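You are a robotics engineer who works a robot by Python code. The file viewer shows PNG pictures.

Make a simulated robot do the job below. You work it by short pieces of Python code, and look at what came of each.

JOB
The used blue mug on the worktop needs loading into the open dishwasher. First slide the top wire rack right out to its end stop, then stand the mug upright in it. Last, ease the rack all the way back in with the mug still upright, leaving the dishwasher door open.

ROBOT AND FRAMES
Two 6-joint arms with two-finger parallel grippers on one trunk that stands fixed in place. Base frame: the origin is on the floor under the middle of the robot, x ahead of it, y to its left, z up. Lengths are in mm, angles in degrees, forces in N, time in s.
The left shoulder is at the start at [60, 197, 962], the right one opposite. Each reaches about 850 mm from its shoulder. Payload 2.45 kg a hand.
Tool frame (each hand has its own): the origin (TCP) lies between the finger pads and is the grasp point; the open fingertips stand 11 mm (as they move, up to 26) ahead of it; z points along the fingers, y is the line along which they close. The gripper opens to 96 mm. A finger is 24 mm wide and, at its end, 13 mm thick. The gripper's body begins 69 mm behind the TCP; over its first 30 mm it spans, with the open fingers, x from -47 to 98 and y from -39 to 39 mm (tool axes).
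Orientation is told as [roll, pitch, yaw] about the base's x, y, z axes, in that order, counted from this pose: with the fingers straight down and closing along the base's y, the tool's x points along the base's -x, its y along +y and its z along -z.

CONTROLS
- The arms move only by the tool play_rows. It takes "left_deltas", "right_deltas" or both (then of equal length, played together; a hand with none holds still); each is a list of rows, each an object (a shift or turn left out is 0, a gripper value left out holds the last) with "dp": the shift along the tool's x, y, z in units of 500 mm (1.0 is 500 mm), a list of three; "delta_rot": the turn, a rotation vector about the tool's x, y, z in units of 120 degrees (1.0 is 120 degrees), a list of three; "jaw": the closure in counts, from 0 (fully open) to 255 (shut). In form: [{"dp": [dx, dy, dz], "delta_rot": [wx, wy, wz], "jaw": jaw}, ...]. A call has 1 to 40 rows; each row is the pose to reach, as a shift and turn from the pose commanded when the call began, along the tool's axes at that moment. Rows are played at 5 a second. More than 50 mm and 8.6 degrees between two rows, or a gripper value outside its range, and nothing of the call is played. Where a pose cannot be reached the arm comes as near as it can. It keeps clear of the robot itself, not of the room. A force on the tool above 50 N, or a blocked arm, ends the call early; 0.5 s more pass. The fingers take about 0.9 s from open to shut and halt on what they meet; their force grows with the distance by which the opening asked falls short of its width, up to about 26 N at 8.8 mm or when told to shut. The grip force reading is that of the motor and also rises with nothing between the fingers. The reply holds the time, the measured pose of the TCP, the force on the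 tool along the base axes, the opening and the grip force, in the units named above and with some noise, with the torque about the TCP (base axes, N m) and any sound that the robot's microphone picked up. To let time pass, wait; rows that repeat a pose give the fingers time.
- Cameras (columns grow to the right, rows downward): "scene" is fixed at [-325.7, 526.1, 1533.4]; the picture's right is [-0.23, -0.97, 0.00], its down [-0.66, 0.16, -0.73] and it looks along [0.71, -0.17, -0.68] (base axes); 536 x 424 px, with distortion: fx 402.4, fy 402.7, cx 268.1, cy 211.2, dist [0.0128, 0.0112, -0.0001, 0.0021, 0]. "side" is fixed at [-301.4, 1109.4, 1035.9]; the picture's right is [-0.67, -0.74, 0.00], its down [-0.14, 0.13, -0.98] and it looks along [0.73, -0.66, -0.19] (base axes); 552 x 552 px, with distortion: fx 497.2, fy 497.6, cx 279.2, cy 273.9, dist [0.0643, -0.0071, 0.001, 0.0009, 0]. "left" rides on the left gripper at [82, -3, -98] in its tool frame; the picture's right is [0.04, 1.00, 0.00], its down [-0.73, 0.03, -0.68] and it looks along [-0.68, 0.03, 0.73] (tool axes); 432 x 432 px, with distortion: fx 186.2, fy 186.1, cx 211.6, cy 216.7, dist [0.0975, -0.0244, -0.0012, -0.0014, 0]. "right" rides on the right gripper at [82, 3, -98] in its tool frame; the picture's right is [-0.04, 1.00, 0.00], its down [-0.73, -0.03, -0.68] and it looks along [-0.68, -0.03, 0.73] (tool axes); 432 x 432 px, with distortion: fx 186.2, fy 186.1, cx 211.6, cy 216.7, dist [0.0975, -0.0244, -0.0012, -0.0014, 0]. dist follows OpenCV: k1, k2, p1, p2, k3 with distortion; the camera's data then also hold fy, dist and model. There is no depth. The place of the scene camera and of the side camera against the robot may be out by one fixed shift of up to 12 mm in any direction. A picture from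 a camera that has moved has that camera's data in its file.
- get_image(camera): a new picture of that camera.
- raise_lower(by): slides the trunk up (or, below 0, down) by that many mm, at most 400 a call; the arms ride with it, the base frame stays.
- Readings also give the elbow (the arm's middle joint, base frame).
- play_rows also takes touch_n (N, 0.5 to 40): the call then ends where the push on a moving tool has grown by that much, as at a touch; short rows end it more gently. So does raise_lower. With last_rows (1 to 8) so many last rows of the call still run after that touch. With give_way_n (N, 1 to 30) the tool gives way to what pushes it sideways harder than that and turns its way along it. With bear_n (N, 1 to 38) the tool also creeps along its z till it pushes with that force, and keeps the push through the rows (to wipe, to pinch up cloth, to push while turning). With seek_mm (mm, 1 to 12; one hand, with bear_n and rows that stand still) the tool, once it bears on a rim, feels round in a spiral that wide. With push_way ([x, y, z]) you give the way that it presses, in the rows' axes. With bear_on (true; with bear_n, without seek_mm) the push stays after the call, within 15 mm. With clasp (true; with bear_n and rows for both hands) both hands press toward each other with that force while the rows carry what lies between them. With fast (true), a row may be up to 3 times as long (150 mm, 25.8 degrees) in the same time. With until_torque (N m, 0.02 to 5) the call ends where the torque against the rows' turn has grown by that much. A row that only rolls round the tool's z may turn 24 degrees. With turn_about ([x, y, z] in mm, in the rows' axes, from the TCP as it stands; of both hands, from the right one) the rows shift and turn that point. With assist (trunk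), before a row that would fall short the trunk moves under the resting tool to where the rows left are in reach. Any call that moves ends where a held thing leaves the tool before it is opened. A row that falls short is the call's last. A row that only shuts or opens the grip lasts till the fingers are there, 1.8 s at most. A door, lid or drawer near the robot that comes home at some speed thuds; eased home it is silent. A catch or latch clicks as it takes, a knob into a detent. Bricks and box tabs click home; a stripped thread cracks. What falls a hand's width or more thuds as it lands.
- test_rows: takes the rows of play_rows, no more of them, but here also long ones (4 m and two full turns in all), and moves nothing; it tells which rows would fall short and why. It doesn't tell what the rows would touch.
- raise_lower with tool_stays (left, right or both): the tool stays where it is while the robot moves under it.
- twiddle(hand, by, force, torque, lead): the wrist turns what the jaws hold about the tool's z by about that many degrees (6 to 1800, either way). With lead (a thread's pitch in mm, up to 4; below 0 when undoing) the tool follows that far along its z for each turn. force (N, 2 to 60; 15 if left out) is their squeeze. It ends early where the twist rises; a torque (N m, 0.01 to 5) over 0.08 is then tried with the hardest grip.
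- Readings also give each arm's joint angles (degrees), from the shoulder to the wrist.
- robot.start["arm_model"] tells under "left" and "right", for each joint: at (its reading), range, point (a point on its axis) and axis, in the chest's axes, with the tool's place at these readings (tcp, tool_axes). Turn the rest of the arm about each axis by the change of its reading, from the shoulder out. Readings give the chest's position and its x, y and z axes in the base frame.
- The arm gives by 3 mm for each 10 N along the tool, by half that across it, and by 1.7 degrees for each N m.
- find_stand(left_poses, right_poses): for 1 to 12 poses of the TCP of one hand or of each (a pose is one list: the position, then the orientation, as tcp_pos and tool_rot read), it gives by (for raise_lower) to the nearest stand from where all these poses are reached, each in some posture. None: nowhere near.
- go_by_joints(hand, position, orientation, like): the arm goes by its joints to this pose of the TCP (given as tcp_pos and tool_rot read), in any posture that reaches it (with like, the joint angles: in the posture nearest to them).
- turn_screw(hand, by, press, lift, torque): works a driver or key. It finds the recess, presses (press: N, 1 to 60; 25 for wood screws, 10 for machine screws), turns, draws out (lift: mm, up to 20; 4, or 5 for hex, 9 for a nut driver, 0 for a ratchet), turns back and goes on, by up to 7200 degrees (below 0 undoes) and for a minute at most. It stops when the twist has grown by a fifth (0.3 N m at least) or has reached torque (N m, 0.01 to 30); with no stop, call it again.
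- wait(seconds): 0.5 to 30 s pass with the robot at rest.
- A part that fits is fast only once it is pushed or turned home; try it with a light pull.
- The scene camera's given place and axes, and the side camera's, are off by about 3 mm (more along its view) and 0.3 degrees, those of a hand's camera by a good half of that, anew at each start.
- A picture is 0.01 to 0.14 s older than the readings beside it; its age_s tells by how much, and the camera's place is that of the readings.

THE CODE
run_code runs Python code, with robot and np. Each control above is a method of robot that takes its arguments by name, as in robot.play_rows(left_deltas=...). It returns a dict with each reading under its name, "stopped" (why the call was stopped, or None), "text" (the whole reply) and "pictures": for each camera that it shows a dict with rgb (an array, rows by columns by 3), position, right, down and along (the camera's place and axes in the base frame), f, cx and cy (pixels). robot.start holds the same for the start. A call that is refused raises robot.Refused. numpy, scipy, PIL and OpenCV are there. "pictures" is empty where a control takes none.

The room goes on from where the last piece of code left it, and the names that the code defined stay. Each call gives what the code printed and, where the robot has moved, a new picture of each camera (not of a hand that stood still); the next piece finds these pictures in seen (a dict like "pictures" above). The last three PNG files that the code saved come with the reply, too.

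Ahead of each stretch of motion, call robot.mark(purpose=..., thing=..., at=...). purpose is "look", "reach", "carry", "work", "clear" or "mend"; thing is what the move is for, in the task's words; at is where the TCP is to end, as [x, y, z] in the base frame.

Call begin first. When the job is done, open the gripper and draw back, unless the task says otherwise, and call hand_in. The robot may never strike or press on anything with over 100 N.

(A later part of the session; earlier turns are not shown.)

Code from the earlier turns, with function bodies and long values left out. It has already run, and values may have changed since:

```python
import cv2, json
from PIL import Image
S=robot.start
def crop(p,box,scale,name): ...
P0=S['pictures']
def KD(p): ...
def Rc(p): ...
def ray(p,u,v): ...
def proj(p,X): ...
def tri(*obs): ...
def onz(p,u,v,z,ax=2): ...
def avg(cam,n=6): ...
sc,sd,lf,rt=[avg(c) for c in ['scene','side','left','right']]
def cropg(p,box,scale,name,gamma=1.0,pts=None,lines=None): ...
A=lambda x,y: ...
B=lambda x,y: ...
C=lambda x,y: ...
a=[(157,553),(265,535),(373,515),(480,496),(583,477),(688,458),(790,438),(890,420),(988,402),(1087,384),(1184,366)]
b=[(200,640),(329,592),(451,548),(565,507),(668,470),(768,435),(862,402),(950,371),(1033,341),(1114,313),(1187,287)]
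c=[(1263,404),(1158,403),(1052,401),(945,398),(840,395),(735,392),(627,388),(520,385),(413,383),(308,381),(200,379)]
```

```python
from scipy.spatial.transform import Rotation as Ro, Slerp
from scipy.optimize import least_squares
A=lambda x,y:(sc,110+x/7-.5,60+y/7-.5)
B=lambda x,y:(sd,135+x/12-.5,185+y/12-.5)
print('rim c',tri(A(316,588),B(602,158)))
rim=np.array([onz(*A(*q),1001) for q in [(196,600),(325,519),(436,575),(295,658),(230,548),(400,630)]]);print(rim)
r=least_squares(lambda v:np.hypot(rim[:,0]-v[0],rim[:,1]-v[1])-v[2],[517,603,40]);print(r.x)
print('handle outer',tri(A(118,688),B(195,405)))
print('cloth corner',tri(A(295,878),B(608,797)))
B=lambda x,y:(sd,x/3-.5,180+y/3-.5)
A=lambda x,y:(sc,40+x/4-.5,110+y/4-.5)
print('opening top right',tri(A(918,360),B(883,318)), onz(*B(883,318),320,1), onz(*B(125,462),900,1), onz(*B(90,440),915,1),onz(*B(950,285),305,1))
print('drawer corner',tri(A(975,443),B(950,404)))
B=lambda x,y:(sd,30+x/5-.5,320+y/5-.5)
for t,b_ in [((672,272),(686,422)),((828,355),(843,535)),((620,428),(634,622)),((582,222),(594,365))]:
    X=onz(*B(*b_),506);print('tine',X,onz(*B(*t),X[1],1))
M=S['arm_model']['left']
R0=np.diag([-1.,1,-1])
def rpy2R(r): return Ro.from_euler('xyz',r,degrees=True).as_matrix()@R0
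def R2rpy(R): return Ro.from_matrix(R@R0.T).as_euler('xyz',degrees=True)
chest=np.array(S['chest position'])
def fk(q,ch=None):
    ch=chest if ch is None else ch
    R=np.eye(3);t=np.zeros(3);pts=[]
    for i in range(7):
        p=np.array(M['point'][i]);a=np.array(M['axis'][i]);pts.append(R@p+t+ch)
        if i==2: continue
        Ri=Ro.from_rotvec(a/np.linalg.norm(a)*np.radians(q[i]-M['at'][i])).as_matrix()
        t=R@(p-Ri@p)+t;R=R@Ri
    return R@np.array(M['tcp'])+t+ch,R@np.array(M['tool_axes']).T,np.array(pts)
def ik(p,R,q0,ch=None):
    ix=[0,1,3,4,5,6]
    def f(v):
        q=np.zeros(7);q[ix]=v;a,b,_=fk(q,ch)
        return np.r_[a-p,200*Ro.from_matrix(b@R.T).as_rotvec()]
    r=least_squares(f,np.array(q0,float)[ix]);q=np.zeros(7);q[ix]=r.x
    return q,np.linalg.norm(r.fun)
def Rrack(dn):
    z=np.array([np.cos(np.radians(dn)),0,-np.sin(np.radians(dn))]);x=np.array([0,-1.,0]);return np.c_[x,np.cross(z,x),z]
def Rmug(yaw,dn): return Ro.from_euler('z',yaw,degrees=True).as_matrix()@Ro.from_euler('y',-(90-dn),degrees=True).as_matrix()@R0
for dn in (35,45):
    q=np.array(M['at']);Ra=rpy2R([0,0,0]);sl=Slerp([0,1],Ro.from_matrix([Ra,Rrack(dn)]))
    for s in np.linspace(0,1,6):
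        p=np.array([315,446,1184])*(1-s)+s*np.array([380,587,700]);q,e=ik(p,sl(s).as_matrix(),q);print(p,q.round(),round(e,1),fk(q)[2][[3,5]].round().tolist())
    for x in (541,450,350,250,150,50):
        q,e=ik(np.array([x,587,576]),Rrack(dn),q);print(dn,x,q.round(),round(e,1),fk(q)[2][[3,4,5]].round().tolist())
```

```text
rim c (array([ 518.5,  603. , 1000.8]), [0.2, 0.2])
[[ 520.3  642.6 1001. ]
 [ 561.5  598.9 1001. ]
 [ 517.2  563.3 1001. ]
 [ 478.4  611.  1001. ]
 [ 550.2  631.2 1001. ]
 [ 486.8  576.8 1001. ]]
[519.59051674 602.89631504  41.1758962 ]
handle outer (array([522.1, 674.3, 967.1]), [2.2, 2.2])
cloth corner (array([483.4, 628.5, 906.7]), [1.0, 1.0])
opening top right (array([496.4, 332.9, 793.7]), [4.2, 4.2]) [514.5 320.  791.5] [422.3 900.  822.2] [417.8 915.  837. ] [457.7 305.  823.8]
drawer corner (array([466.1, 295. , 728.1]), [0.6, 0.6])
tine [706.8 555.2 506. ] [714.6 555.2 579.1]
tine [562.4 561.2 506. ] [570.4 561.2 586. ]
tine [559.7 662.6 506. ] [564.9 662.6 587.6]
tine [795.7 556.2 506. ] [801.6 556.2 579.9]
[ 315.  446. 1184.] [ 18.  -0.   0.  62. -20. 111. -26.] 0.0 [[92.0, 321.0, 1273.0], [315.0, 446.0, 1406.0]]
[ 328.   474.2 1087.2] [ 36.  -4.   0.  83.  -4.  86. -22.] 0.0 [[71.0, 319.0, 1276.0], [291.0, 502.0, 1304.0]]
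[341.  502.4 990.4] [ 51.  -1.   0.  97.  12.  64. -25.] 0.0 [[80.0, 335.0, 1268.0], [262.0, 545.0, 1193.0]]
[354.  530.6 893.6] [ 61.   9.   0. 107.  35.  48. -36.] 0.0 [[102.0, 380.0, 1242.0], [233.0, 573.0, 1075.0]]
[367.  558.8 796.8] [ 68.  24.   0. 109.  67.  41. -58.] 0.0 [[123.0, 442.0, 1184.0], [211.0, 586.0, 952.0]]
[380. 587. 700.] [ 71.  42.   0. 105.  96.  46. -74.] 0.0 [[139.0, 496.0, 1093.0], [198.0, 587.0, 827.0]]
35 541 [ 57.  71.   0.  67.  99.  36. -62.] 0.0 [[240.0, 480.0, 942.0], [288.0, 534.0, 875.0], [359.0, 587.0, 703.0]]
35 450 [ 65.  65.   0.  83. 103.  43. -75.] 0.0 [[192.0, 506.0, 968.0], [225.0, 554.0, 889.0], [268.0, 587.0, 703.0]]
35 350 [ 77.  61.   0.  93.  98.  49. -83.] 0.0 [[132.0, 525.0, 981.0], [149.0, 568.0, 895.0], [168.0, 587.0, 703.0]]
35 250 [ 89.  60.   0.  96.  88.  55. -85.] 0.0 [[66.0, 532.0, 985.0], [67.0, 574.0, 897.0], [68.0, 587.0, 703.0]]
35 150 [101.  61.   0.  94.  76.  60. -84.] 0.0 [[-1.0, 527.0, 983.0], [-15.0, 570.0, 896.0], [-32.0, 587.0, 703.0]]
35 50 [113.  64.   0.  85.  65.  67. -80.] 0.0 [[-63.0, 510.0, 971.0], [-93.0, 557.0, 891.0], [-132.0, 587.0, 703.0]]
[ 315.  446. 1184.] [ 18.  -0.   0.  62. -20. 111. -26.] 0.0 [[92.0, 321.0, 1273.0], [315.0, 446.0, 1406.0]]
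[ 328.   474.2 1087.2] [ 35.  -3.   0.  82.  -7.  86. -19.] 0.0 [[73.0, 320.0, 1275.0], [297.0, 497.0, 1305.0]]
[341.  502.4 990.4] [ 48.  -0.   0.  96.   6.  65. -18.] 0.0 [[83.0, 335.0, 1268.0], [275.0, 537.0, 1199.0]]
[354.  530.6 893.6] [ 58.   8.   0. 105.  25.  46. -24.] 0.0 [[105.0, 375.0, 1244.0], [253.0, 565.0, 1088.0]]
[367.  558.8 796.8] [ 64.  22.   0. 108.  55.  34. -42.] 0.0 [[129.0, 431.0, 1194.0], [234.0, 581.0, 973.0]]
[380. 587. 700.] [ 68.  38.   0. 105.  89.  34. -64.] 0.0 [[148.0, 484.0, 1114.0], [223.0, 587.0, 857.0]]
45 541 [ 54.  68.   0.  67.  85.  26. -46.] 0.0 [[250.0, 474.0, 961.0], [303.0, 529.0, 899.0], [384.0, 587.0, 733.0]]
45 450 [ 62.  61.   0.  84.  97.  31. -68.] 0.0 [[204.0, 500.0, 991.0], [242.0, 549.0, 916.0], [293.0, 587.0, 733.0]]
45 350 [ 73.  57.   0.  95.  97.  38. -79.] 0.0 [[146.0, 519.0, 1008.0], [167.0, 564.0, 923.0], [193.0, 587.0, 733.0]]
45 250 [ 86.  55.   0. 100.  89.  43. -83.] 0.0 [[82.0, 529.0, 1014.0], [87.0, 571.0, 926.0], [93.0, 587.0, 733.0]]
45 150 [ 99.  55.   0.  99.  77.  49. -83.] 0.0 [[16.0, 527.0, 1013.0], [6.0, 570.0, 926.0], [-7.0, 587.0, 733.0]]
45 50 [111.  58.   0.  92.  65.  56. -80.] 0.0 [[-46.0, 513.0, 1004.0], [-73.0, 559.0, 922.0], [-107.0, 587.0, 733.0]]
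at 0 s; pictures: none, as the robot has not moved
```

```python
cmd={'p':np.array(S['left_tcp_pos'],float),'R':rpy2R(S['left_tool_rot']),'jaw':0}
def bez(P,n=300):
    from math import comb
    P=np.array(P,float);k=len(P)-1;t=np.linspace(0,1,n)[:,None]
    return sum(comb(k,i)*t**i*(1-t)**(k-i)*P[i] for i in range(k+1))
def ss(x): x=np.clip(x,0,1);return x*x*(3-2*x)
def plan(path,R1=None,jaw=None,step=40,rstep=7,rwin=(0,1),jwin=(0,1),ramp=(3,3),Rs=None):
    path=np.array(path,float);Ra=cmd['R'] if Rs is None else Rs;R1=Ra if R1 is None else R1
    L=np.r_[0,np.cumsum(np.linalg.norm(np.diff(path,axis=0),axis=1))];u=L/L[-1]
    sl=Slerp([0,1],Ro.from_matrix([Ra,R1]))
    for n in range(2,200):
        i=np.arange(n);v=np.minimum(1,np.minimum((i+1)/(ramp[0]+1),(n-i)/(ramp[1]+1)));s=np.cumsum(v)/v.sum()
        ps=np.c_[[np.interp(s,u,path[:,k]) for k in range(3)]].T
        Rr=sl(ss((s-rwin[0])/(rwin[1]-rwin[0])))
        d=np.linalg.norm(np.diff(np.r_[[path[0]],ps],axis=0),axis=1).max()
        Al=Ro.concatenate([Ro.from_matrix([Ra]),Rr]);a=np.degrees((Al[:-1].inv()*Al[1:]).magnitude()).max()
        if d<=step and a<=rstep: break
    js=[None]*n if jaw is None else [int(round(cmd['jaw']+(jaw-cmd['jaw'])*np.clip((x-jwin[0])/(jwin[1]-jwin[0]),0,1))) for x in s]
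    return list(zip(ps,Rr.as_matrix(),js))
def rows(pl):
    out=[]
    for p,R,j in pl:
        r={'dp':(cmd['R'].T@(p-cmd['p'])/500).tolist(),'delta_rot':(np.degrees(Ro.from_matrix(cmd['R'].T@R).as_rotvec())/120).tolist()}
        if j is not None: r['jaw']=j
        out.append(r)
    return out
last=S
def show(r):
    print('\n'.join(l for l in r['text'].split('\n') if not l.startswith('right_') and not l.startswith('chest axes')))
def play(pl,**kw):
    global last
    r=robot.play_rows(left_deltas=rows(pl),**kw);last=r
    js=[j for _,_,j in pl if j is not None]
    if js: cmd['jaw']=js[-1]
    if r['stopped'] is None and np.linalg.norm(np.array(r['left_tcp_pos'])-pl[-1][0])<4 and 'give_way_n' not in kw:
        cmd['p'],cmd['R']=np.array(pl[-1][0]),pl[-1][1]
    else:
        cmd['p'],cmd['R']=np.array(r['left_tcp_pos'],float),rpy2R(r['left_tool_rot'])
    show(r);return r
def dbox(X,lo,hi): return np.linalg.norm(np.maximum(0,np.maximum(np.array(lo)-X,X-np.array(hi))),axis=-1)
def check(pl,boxes,q0=None):
    q=np.array(last['left_joint angles']) if q0 is None else q0;ch=np.array(last['chest position'])
    for p,R,j in pl:
        q,e=ik(p,R,q,ch);pts=fk(q,ch)[2]
        seg=lambda a,b:np.linspace(a,b,12)
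        hand=p+np.array([[x,y,z] for x in(-15,15) for y in(-70,70) for z in(20,-45)]+[[x,y,z] for x in(-47,110) for y in(-45,45) for z in(-69,-130)])@R.T
        o=[]
        for lo,hi in boxes:
            o.append([int(dbox(hand,lo,hi).min()),int(dbox(seg(p-70*R[:,2],pts[5]),lo,hi).min()-55),int(dbox(np.r_[seg(pts[5],pts[4]),seg(pts[4],pts[3])],lo,hi).min()-60)])
        print(p.round(),q.round(),round(e,1),j,o)
    return q
COUNTER=[((430,-150,866),(1050,2000,905)),((455,-150,790),(1050,2000,870))]
Rr=Rrack(40);G=np.array([541.5,587.5,576.5]);pre=G-75*Rr[:,2]
pl=plan(bez([cmd['p'],[310,520,950],[270,587,800],pre-130*Rr[:,2],pre]),Rr,jaw=130,step=45,rwin=(0,.85),jwin=(0.05,.3))
check(pl,COUNTER);print(robot.test_rows(left_deltas=rows(pl))['text'])
```

```text
[ 315.  448. 1178.] [ 19.  -1.   0.  64. -20. 109. -27.] 0.0 0 [[271, 306, 441], [313, 347, 484]]
[ 314.  452. 1166.] [ 20.  -1.   0.  67. -19. 107. -27.] 0.0 0 [[261, 295, 434], [303, 337, 475]]
[ 314.  458. 1148.] [ 23.  -2.   0.  71. -18. 102. -27.] 0.0 4 [[245, 279, 419], [287, 321, 460]]
[ 313.  465. 1125.] [ 27.  -3.   0.  76. -16.  97. -27.] 0.0 24 [[224, 258, 398], [267, 300, 438]]
[ 312.  473. 1102.] [ 31.  -4.   0.  81. -14.  92. -28.] 0.0 44 [[204, 237, 377], [247, 280, 418]]
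[ 311.  481. 1078.] [ 35.  -4.   0.  85. -10.  86. -28.] 0.0 64 [[184, 218, 356], [227, 260, 398]]
[ 310.  489. 1055.] [ 40.  -4.   0.  88.  -7.  81. -28.] 0.0 84 [[165, 199, 337], [208, 242, 378]]
[ 309.  497. 1032.] [ 44.  -4.   0.  92.  -3.  76. -28.] 0.0 104 [[146, 181, 318], [189, 224, 360]]
[ 308.  505. 1008.] [ 49.  -3.   0.  95.   2.  71. -29.] 0.0 124 [[128, 164, 299], [171, 207, 342]]
[307. 512. 985.] [ 53.  -2.   0.  98.   7.  66. -29.] 0.0 130 [[110, 148, 282], [153, 191, 325]]
[307. 520. 962.] [ 57.  -0.   0. 101.  12.  62. -31.] 0.0 130 [[93, 134, 266], [136, 176, 309]]
[308. 528. 938.] [ 60.   2.   0. 103.  18.  57. -33.] 0.0 130 [[78, 122, 252], [119, 163, 295]]
[309. 536. 915.] [ 64.   4.   0. 105.  25.  54. -35.] 0.0 130 [[64, 112, 239], [104, 151, 281]]
[312. 543. 892.] [ 66.   7.   0. 107.  32.  50. -38.] 0.0 130 [[54, 105, 228], [90, 140, 269]]
[315. 550. 868.] [ 68.  10.   0. 109.  40.  47. -41.] 0.0 130 [[49, 100, 217], [77, 132, 257]]
[320. 557. 845.] [ 70.  14.   0. 110.  48.  44. -45.] 0.0 130 [[43, 97, 208], [68, 124, 247]]
[326. 563. 822.] [ 71.  17.   0. 111.  56.  42. -49.] 0.0 130 [[39, 93, 200], [62, 118, 236]]
[335. 569. 800.] [ 71.  21.   0. 111.  65.  41. -54.] 0.0 130 [[43, 88, 192], [54, 112, 225]]
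[345. 573. 778.] [ 71.  25.   0. 111.  73.  40. -58.] 0.0 130 [[55, 85, 183], [45, 104, 214]]
[357. 578. 757.] [ 71.  29.   0. 110.  80.  40. -62.] 0.0 130 [[63, 83, 175], [34, 94, 202]]
[370. 581. 737.] [ 70.  33.   0. 108.  86.  39. -65.] 0.0 130 [[65, 84, 165], [26, 82, 190]]
[386. 583. 717.] [ 69.  37.   0. 106.  91.  39. -67.] 0.0 130 [[73, 86, 152], [33, 70, 177]]
[402. 585. 699.] [ 67.  41.   0. 103.  95.  38. -68.] 0.0 130 [[86, 90, 139], [43, 61, 162]]
[419. 586. 681.] [ 65.  44.   0. 100.  97.  37. -69.] 0.0 130 [[101, 93, 125], [36, 54, 145]]
[437. 587. 665.] [ 64.  48.   0.  96.  98.  36. -69.] 0.0 130 [[104, 94, 112], [43, 52, 127]]
[456. 587. 649.] [ 62.  51.   0.  92.  98.  35. -68.] 0.0 130 [[109, 95, 99], [58, 53, 108]]
[470. 587. 637.] [ 61.  54.   0.  89.  99.  35. -67.] 0.0 130 [[115, 95, 90], [66, 52, 95]]
[479. 587. 629.] [ 60.  56.   0.  86.  99.  34. -66.] 0.0 130 [[121, 95, 84], [63, 52, 86]]
[484. 588. 625.] [ 60.  57.   0.  85.  99.  34. -66.] 0.0 130 [[124, 95, 81], [62, 52, 82]]
every row is in reach
at 0 s; pictures: scene, side
```

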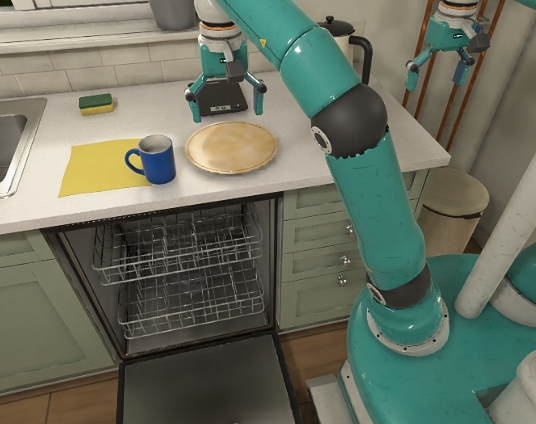

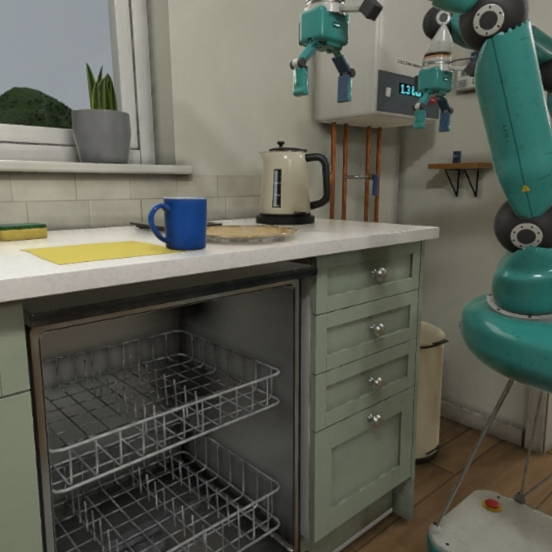

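```python
pl=plan(bez([cmd['p'],[305,520,950],[245,587,790],pre-130*Rr[:,2],pre]),Rr,jaw=130,step=45,rstep=7.5,rwin=(0,.9),jwin=(0.05,.3))
robot.mark(purpose='reach',thing='top wire rack',at=G.tolist())
r=play(pl)
lf1=avg('left',3)
rail=[np.linspace([541.5,360,576.5],[541.5,860,576.5],30)]
cropg(lf1,(0,0,432,432),3,'a.png',.8,pts=[[541.5,610+45.3*k,576.5] for k in range(-5,6)])
```

```text
time_s: 5.7
left_tcp_pos: [480.6, 587.7, 623.8]
left_tool_rot: [-50.1, 0.2, 89.8]
left_contact_force: [0.9, 0.0, 1.1]
left_ft_torque: [-0.02, -0.01, -0.01]
left_finger_gap: 47.5
left_grip_force: 0.0
left_joint angles: [59.9, 56.7, 0.0, 85.4, 98.2, 34.2, -65.7]
left_elbow: [210.2, 491.5, 1018.2]
left joints allow a turn about the tool's z of: [100.0, -240.0]
trunk travel left (down, up): [-437.0, 153.0]
chest position: [0.3, -0.5, 960.7]
at 6 s; pictures: scene, left, side, a.png
```

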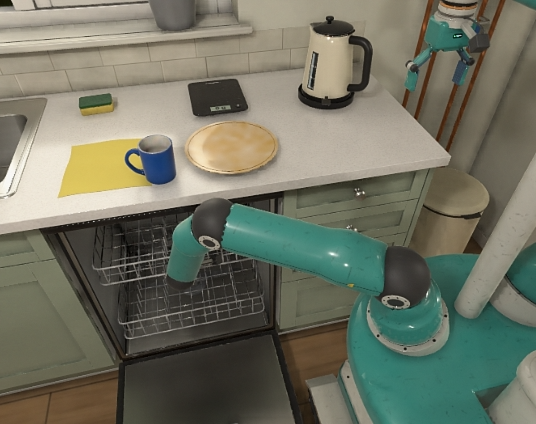

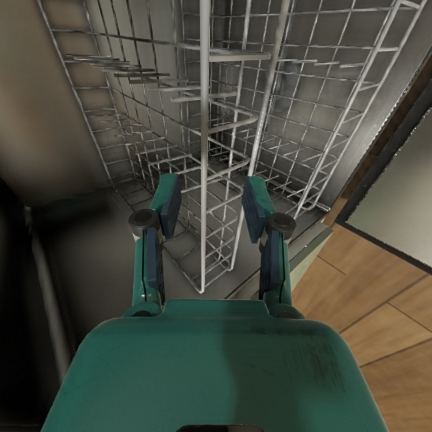

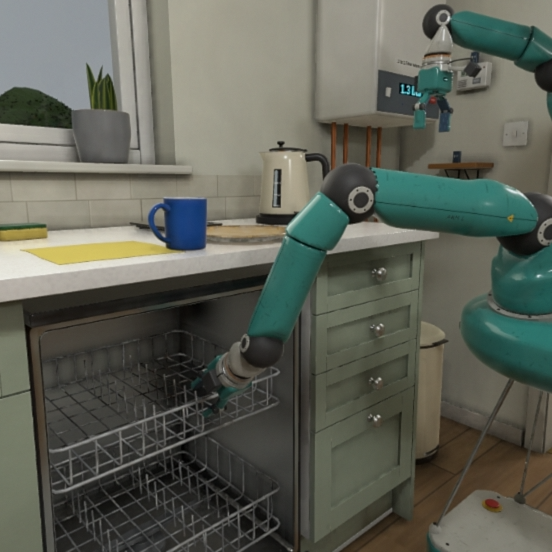

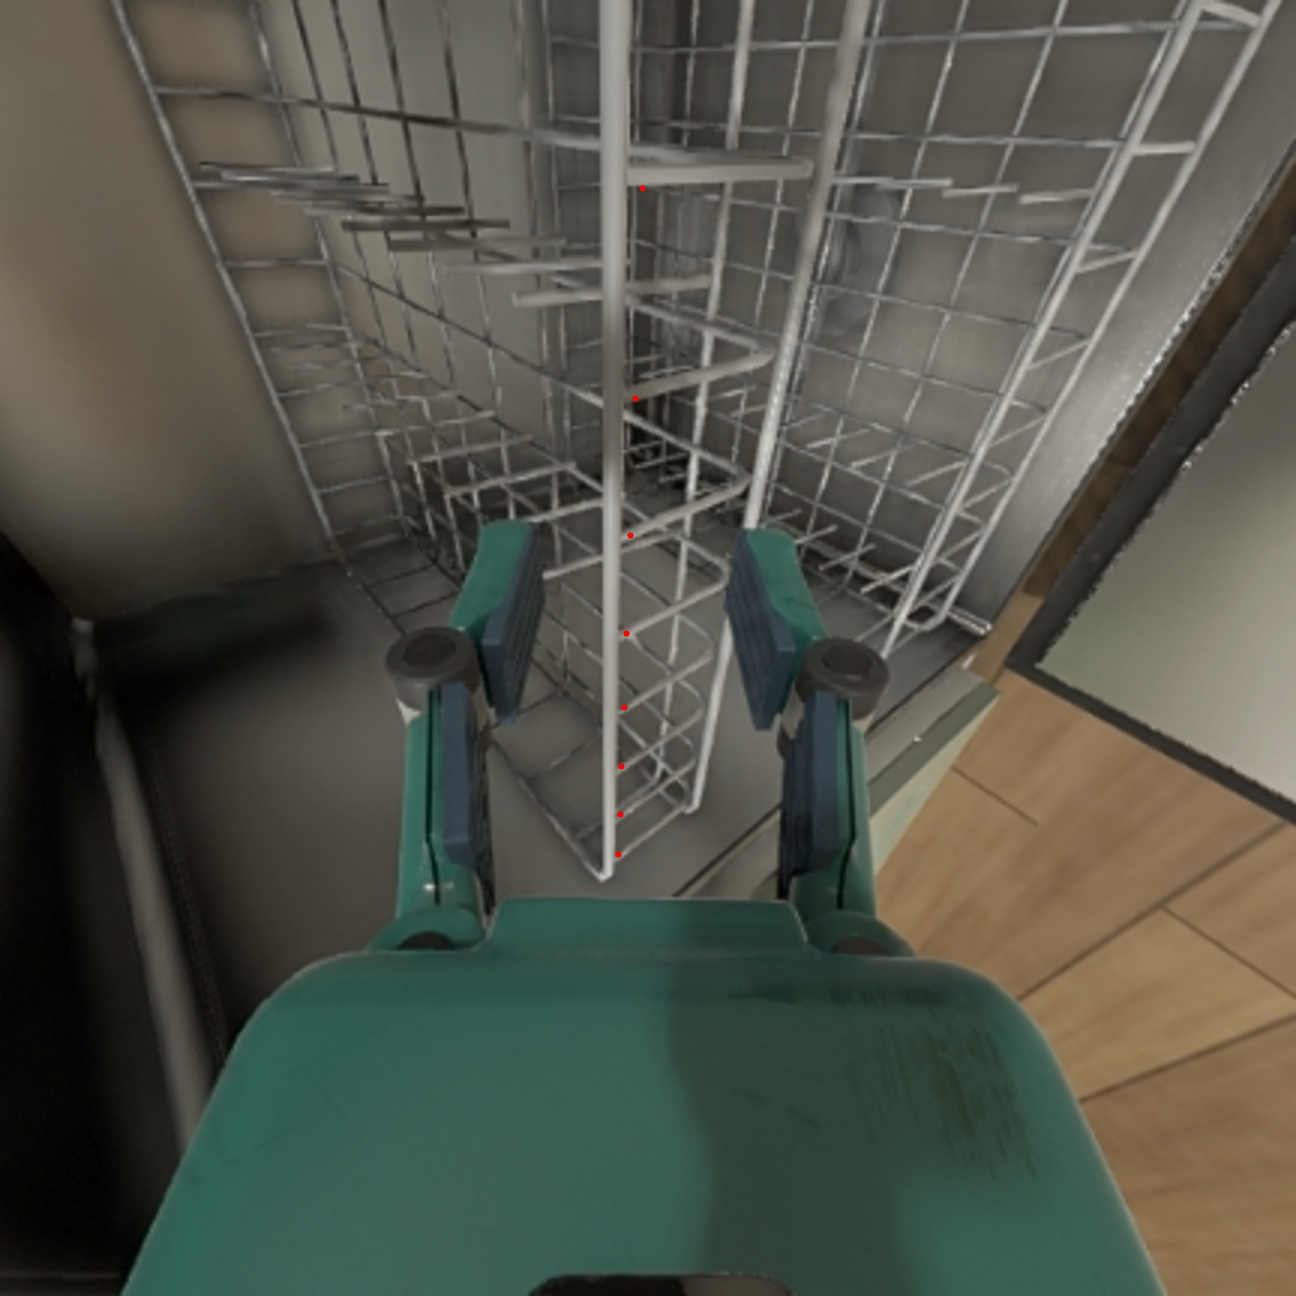

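```python
r=robot.get_image(camera='left');print(r['text']);print(cmd, lf1['position'])
A=lambda x,y:(sc,80+x/7-.5,190+y/7-.5)
B=lambda x,y:(sd,30+x/5-.5,320+y/5-.5)
C=lambda x,y:(lf,170+x/9-.5,110+y/9-.5)
D=lambda x,y:(lf1,x/3-.5,y/3-.5)
d={7:(615,178),6:(613.5,398),5:(612,541),4:(611,638),3:(610,713),2:(609,773)}
for i in d: print(i,tri(A(*a[i]),B(*b[i]),C(*c[i]),*[D(*d[i])]*5), tri(C(*c[i]),D(*d[i])))
for x in (538,542,546,550): print(x,[onz(*D(*d[i]),x,0).tolist() for i in d])
print(lf1['position']-cmd['R']@np.array([82,-3,-98]))
```

```text
taken
{'p': array([484.04666677, 587.5       , 624.70907073]), 'R': array([[ 0.        , -0.64278761,  0.76604444],
       [-1.        ,  0.        ,  0.        ],
       [ 0.        , -0.76604444, -0.64278761]]), 'jaw': 130} [409.9 506.4 689.1]
7 (array([543.7, 518.2, 580.3]), [4.2, 5.8, 2.9, 2.0, 2.0, 2.0, 2.0, 2.0]) (array([538.9, 516.3, 586.5]), [1.1, 1.1])
6 (array([542.9, 564.1, 580.9]), [3.6, 5.8, 2.9, 2.0, 2.0, 2.0, 2.0, 2.0]) (array([537.9, 560.9, 587.7]), [0.5, 0.5])
5 (array([541.9, 610.3, 581.7]), [3.9, 5.9, 2.5, 2.1, 2.1, 2.1, 2.1, 2.1]) (array([538.5, 606.6, 587.2]), [0.1, 0.1])
4 (array([542.2, 655.6, 581.4]), [4.6, 5.6, 2.8, 2.1, 2.1, 2.1, 2.1, 2.1]) (array([539.2, 651.2, 586.4]), [0.2, 0.2])
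3 (array([541.4, 700.2, 582.1]), [4.8, 5.9, 2.7, 2.2, 2.2, 2.2, 2.2, 2.2]) (array([539.4, 695.7, 586.3]), [0.2, 0.2])
2 (array([541.2, 745.8, 582.3]), [5.0, 6.1, 2.9, 2.2, 2.2, 2.2, 2.2, 2.2]) (array([539.6, 740.9, 586.4]), [0.0, 0.0])
538 [[538.0, 517.3, 587.4], [538.0, 561.5, 587.4], [538.0, 606.4, 587.5], [538.0, 649.5, 587.5], [538.0, 693.5, 587.5], [538.0, 738.0, 587.7]]
542 [[542.0, 517.7, 584.2], [542.0, 563.2, 584.2], [542.0, 609.5, 584.3], [542.0, 654.0, 584.3], [542.0, 699.3, 584.4], [542.0, 745.2, 584.5]]
546 [[546.0, 518.0, 581.0], [546.0, 564.9, 581.0], [546.0, 612.6, 581.2], [546.0, 658.4, 581.1], [546.0, 705.2, 581.2], [546.0, 752.5, 581.3]]
550 [[550.0, 518.4, 577.8], [550.0, 566.6, 577.9], [550.0, 615.7, 578.0], [550.0, 662.9, 578.0], [550.0, 711.0, 578.0], [550.0, 759.7, 578.2]]
[483.0439926  588.4        623.80868092]
at 6 s; pictures: none, as the robot has not moved
```

```python
G=np.array([541.5,586.5,584.3])
robot.mark(purpose='reach',thing='top wire rack',at=G.tolist())
pl=plan(bez([cmd['p'],G-35*Rr[:,2],G]),Rr,step=22,ramp=(1,2))
pl+=[(G,Rr,255)]
r=play(pl)
cropg(avg('side',2),(150,330,300,450),7,'a.png',.7)
```

```text
time_s: 7.8
left_tcp_pos: [528.1, 585.0, 582.2]
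left_tool_rot: [-47.8, 0.2, 90.1]
left_contact_force: [-27.7, -1.3, 0.9]
left_ft_torque: [0.07, 0.87, -0.11]
left_finger_gap: 25.6
left_grip_force: 26.2
left_joint angles: [55.6, 65.8, 0.0, 72.1, 93.4, 28.7, -56.5]
left_elbow: [242.1, 480.7, 971.2]
left joints allow a turn about the tool's z of: [110.0, -230.0]
trunk travel left (down, up): [-437.0, 153.0]
chest position: [-1.3, -0.1, 961.7]
at 8 s; pictures: scene, left, side, a.png
```

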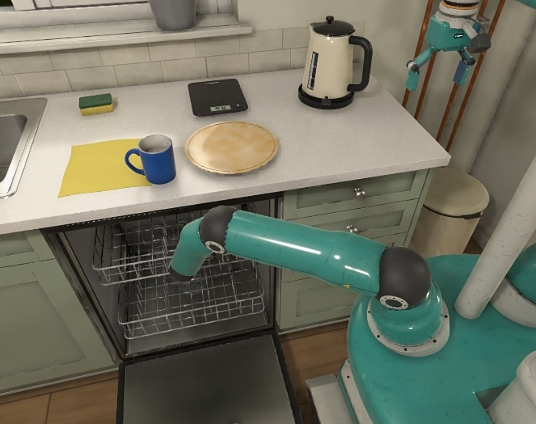

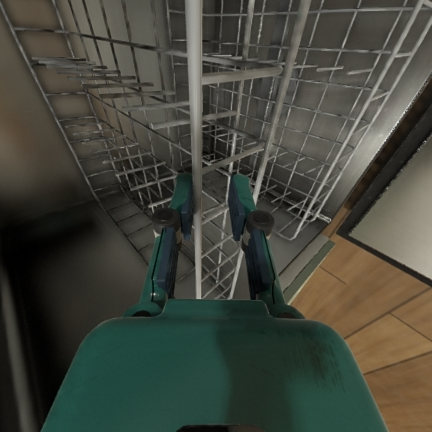

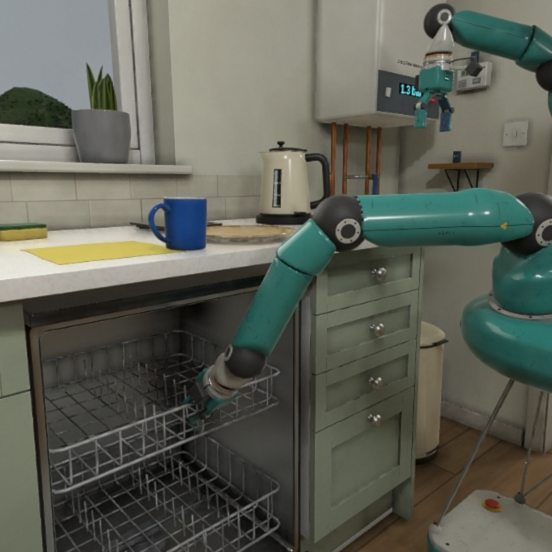

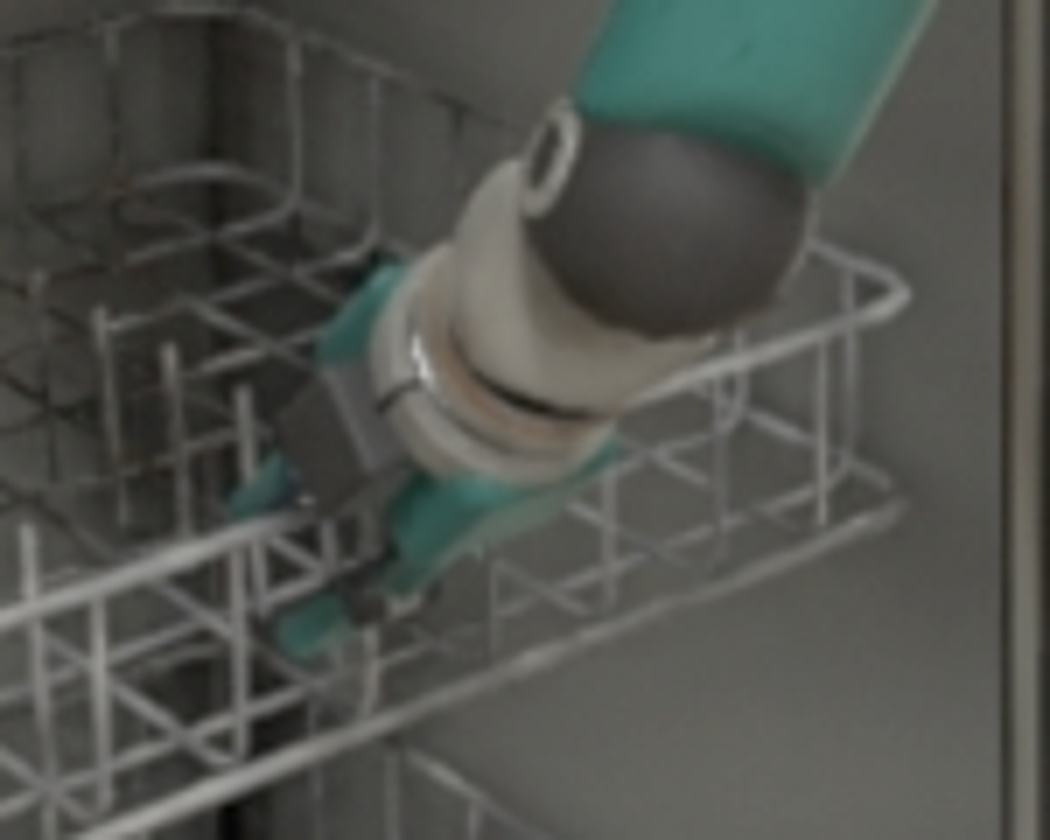

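```python
cmd['p'],cmd['R']=G.copy(),Rr
T=np.array([320,585.5,583.5])
robot.mark(purpose='work',thing='top wire rack',at=T.tolist())
pl=plan([cmd['p'],[525,585.5,583.5],T],Rrack(48),step=18,ramp=(3,2),rwin=(0,1))
r=play(pl)
cropg(avg('side',2),(30,300,400,552),4,'a.png',.7)
```

```text
time_s: 11.1
left_tcp_pos: [320.1, 584.6, 587.8]
left_tool_rot: [-41.5, -0.2, 90.2]
left_contact_force: [-0.1, 2.8, 5.1]
left_ft_torque: [-0.21, 0.51, -0.11]
left_finger_gap: 19.7
left_grip_force: 25.4
left_joint angles: [75.4, 52.6, 0.0, 100.4, 95.3, 35.3, -79.6]
left_elbow: [134.6, 523.2, 1030.8]
left joints allow a turn about the tool's z of: [90.0, -250.0]
trunk travel left (down, up): [-437.0, 153.0]
chest position: [-0.2, 0.4, 961.3]
at 11 s; pictures: scene, left, side, a.png
```

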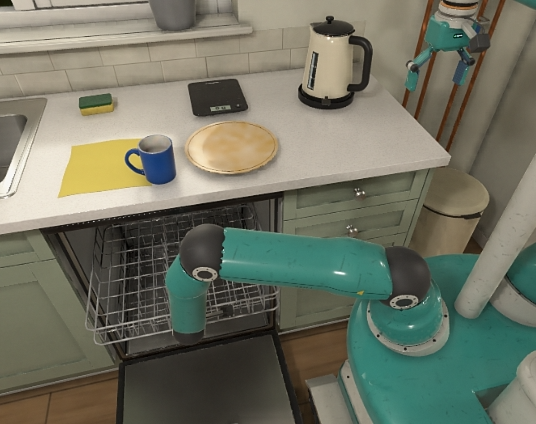

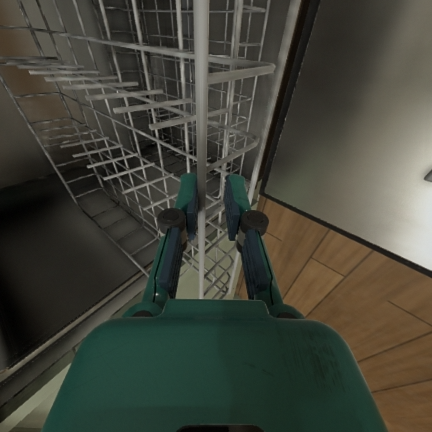

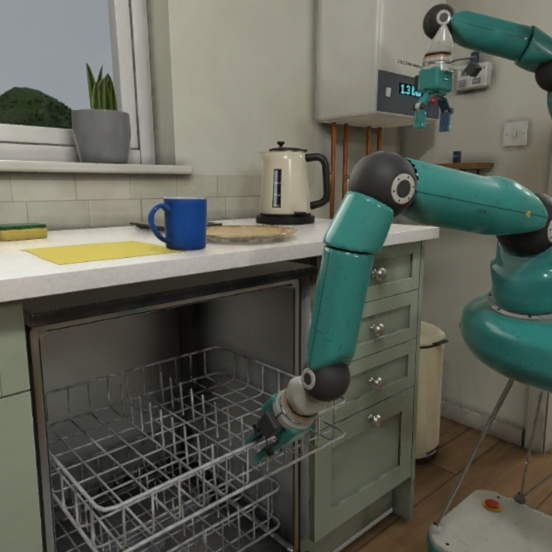

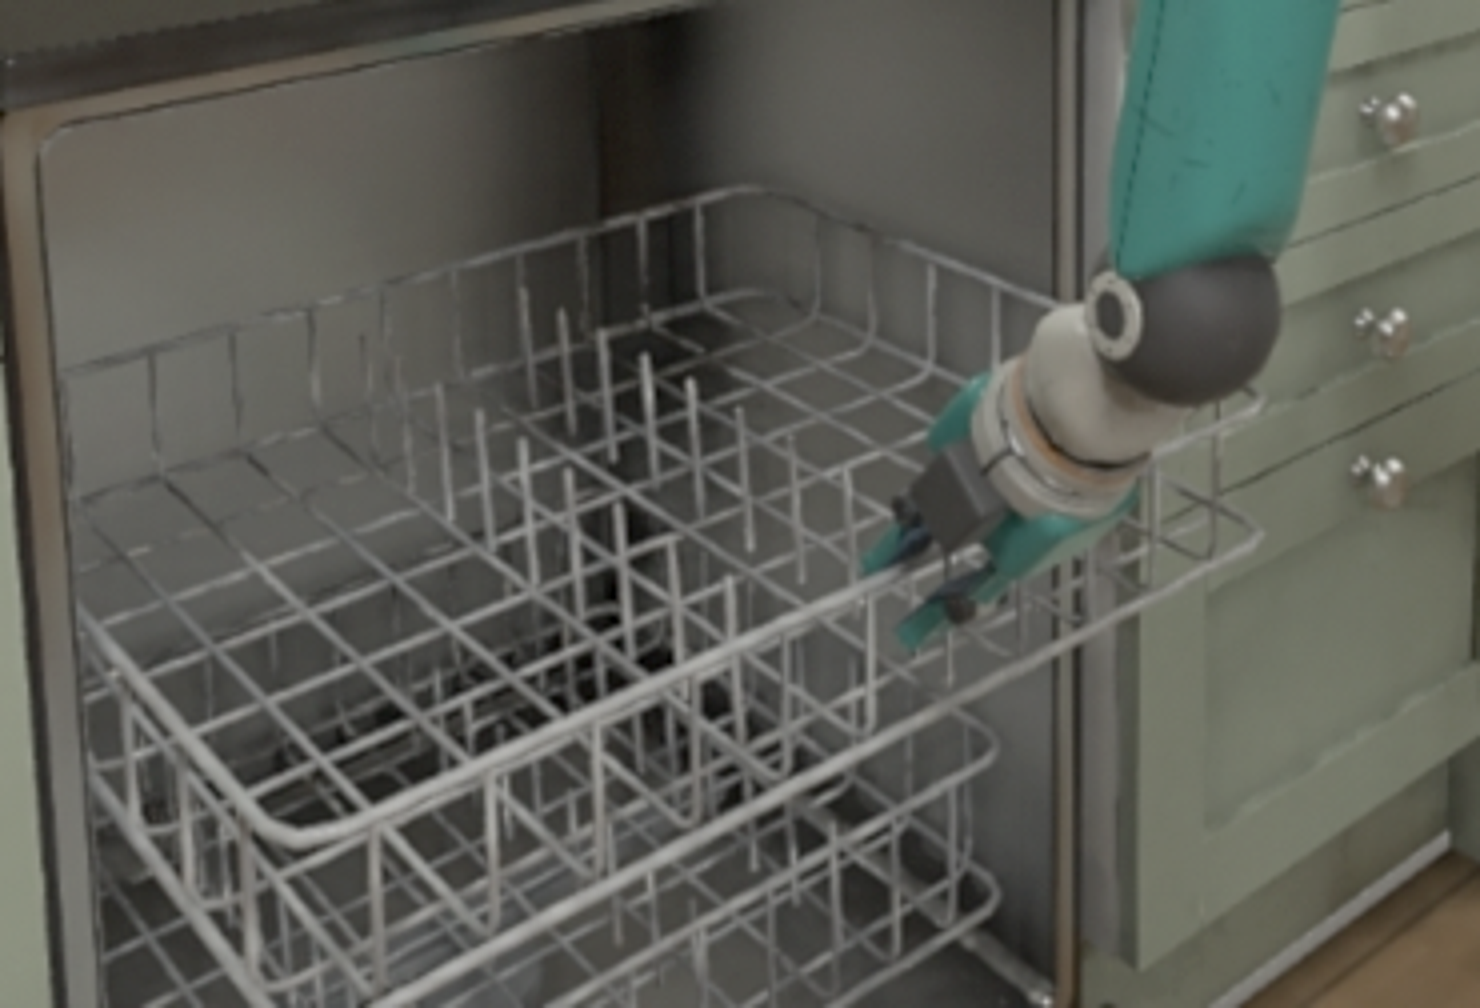

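```python
cmd['p'],cmd['R']=T.copy(),Rrack(48)
T2=np.array([60,585,584.5])
robot.mark(purpose='work',thing='top wire rack',at=T2.tolist())
pl=plan([cmd['p'],T2],Rrack(56),step=8,ramp=(1,0),rwin=(0,.35))
print(len(pl))
r=play(pl,touch_n=14)
print(r['stopped'])
```

```text
34
time_s: 19.7
left_tcp_pos: [125.8, 584.9, 591.1]
left_tool_rot: [-33.1, -0.2, 90.2]
left_contact_force: [1.1, -2.6, 4.0]
left_ft_torque: [0.32, 0.43, -0.01]
left_finger_gap: 15.3
left_grip_force: 25.8
left_joint angles: [97.4, 47.8, 0.0, 105.9, 75.3, 36.8, -80.2]
left_elbow: [26.0, 520.1, 1057.3]
left joints allow a turn about the tool's z of: [90.0, -250.0]
trunk travel left (down, up): [-438.0, 152.0]
chest position: [-0.3, 0.2, 961.1]
stopped in row 27 (left hand): the force on the tool changed by as much as was asked; the commanded pose now lies on the row's line, as far along as the tool got
stopped in row 27 (left hand): the force on the tool changed by as much as was asked; the commanded pose now lies on the row's line, as far along as the tool got
at 20 s; pictures: scene, left, side
```

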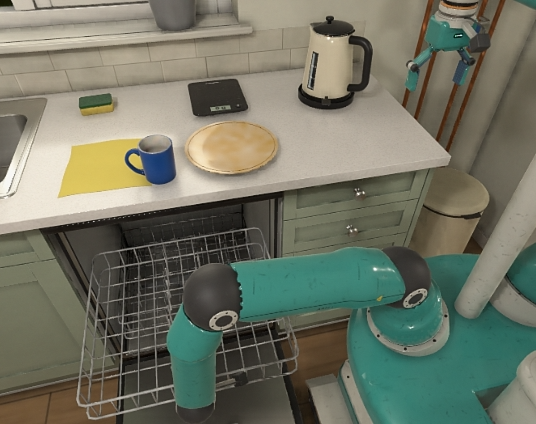

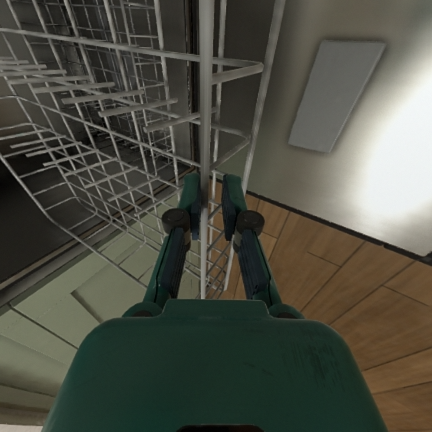

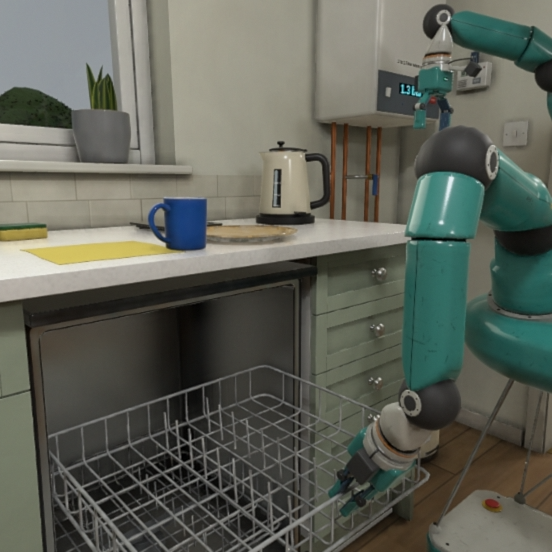

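```python
cmd['p'],cmd['R']=np.array([125.8,585,584.5]),Rrack(56)
sc2,sd2,lf2=avg('scene',4),avg('side',4),avg('left',3)
cropg(sc2,(65,215,315,424),5,'a.png',.7,pts=[[539.5-406,611+45.3*k,578] for k in range(-5,6)])
cropg(sd2,(40,350,340,552),5,'b.png',.7)
cropg(lf2,(0,0,432,320),3,'c.png',.7,pts=[[542-406,609.5+45.3*k,584.3] for k in range(-2,6)])
```

```text
at 20 s; pictures: a.png, b.png, c.png
```

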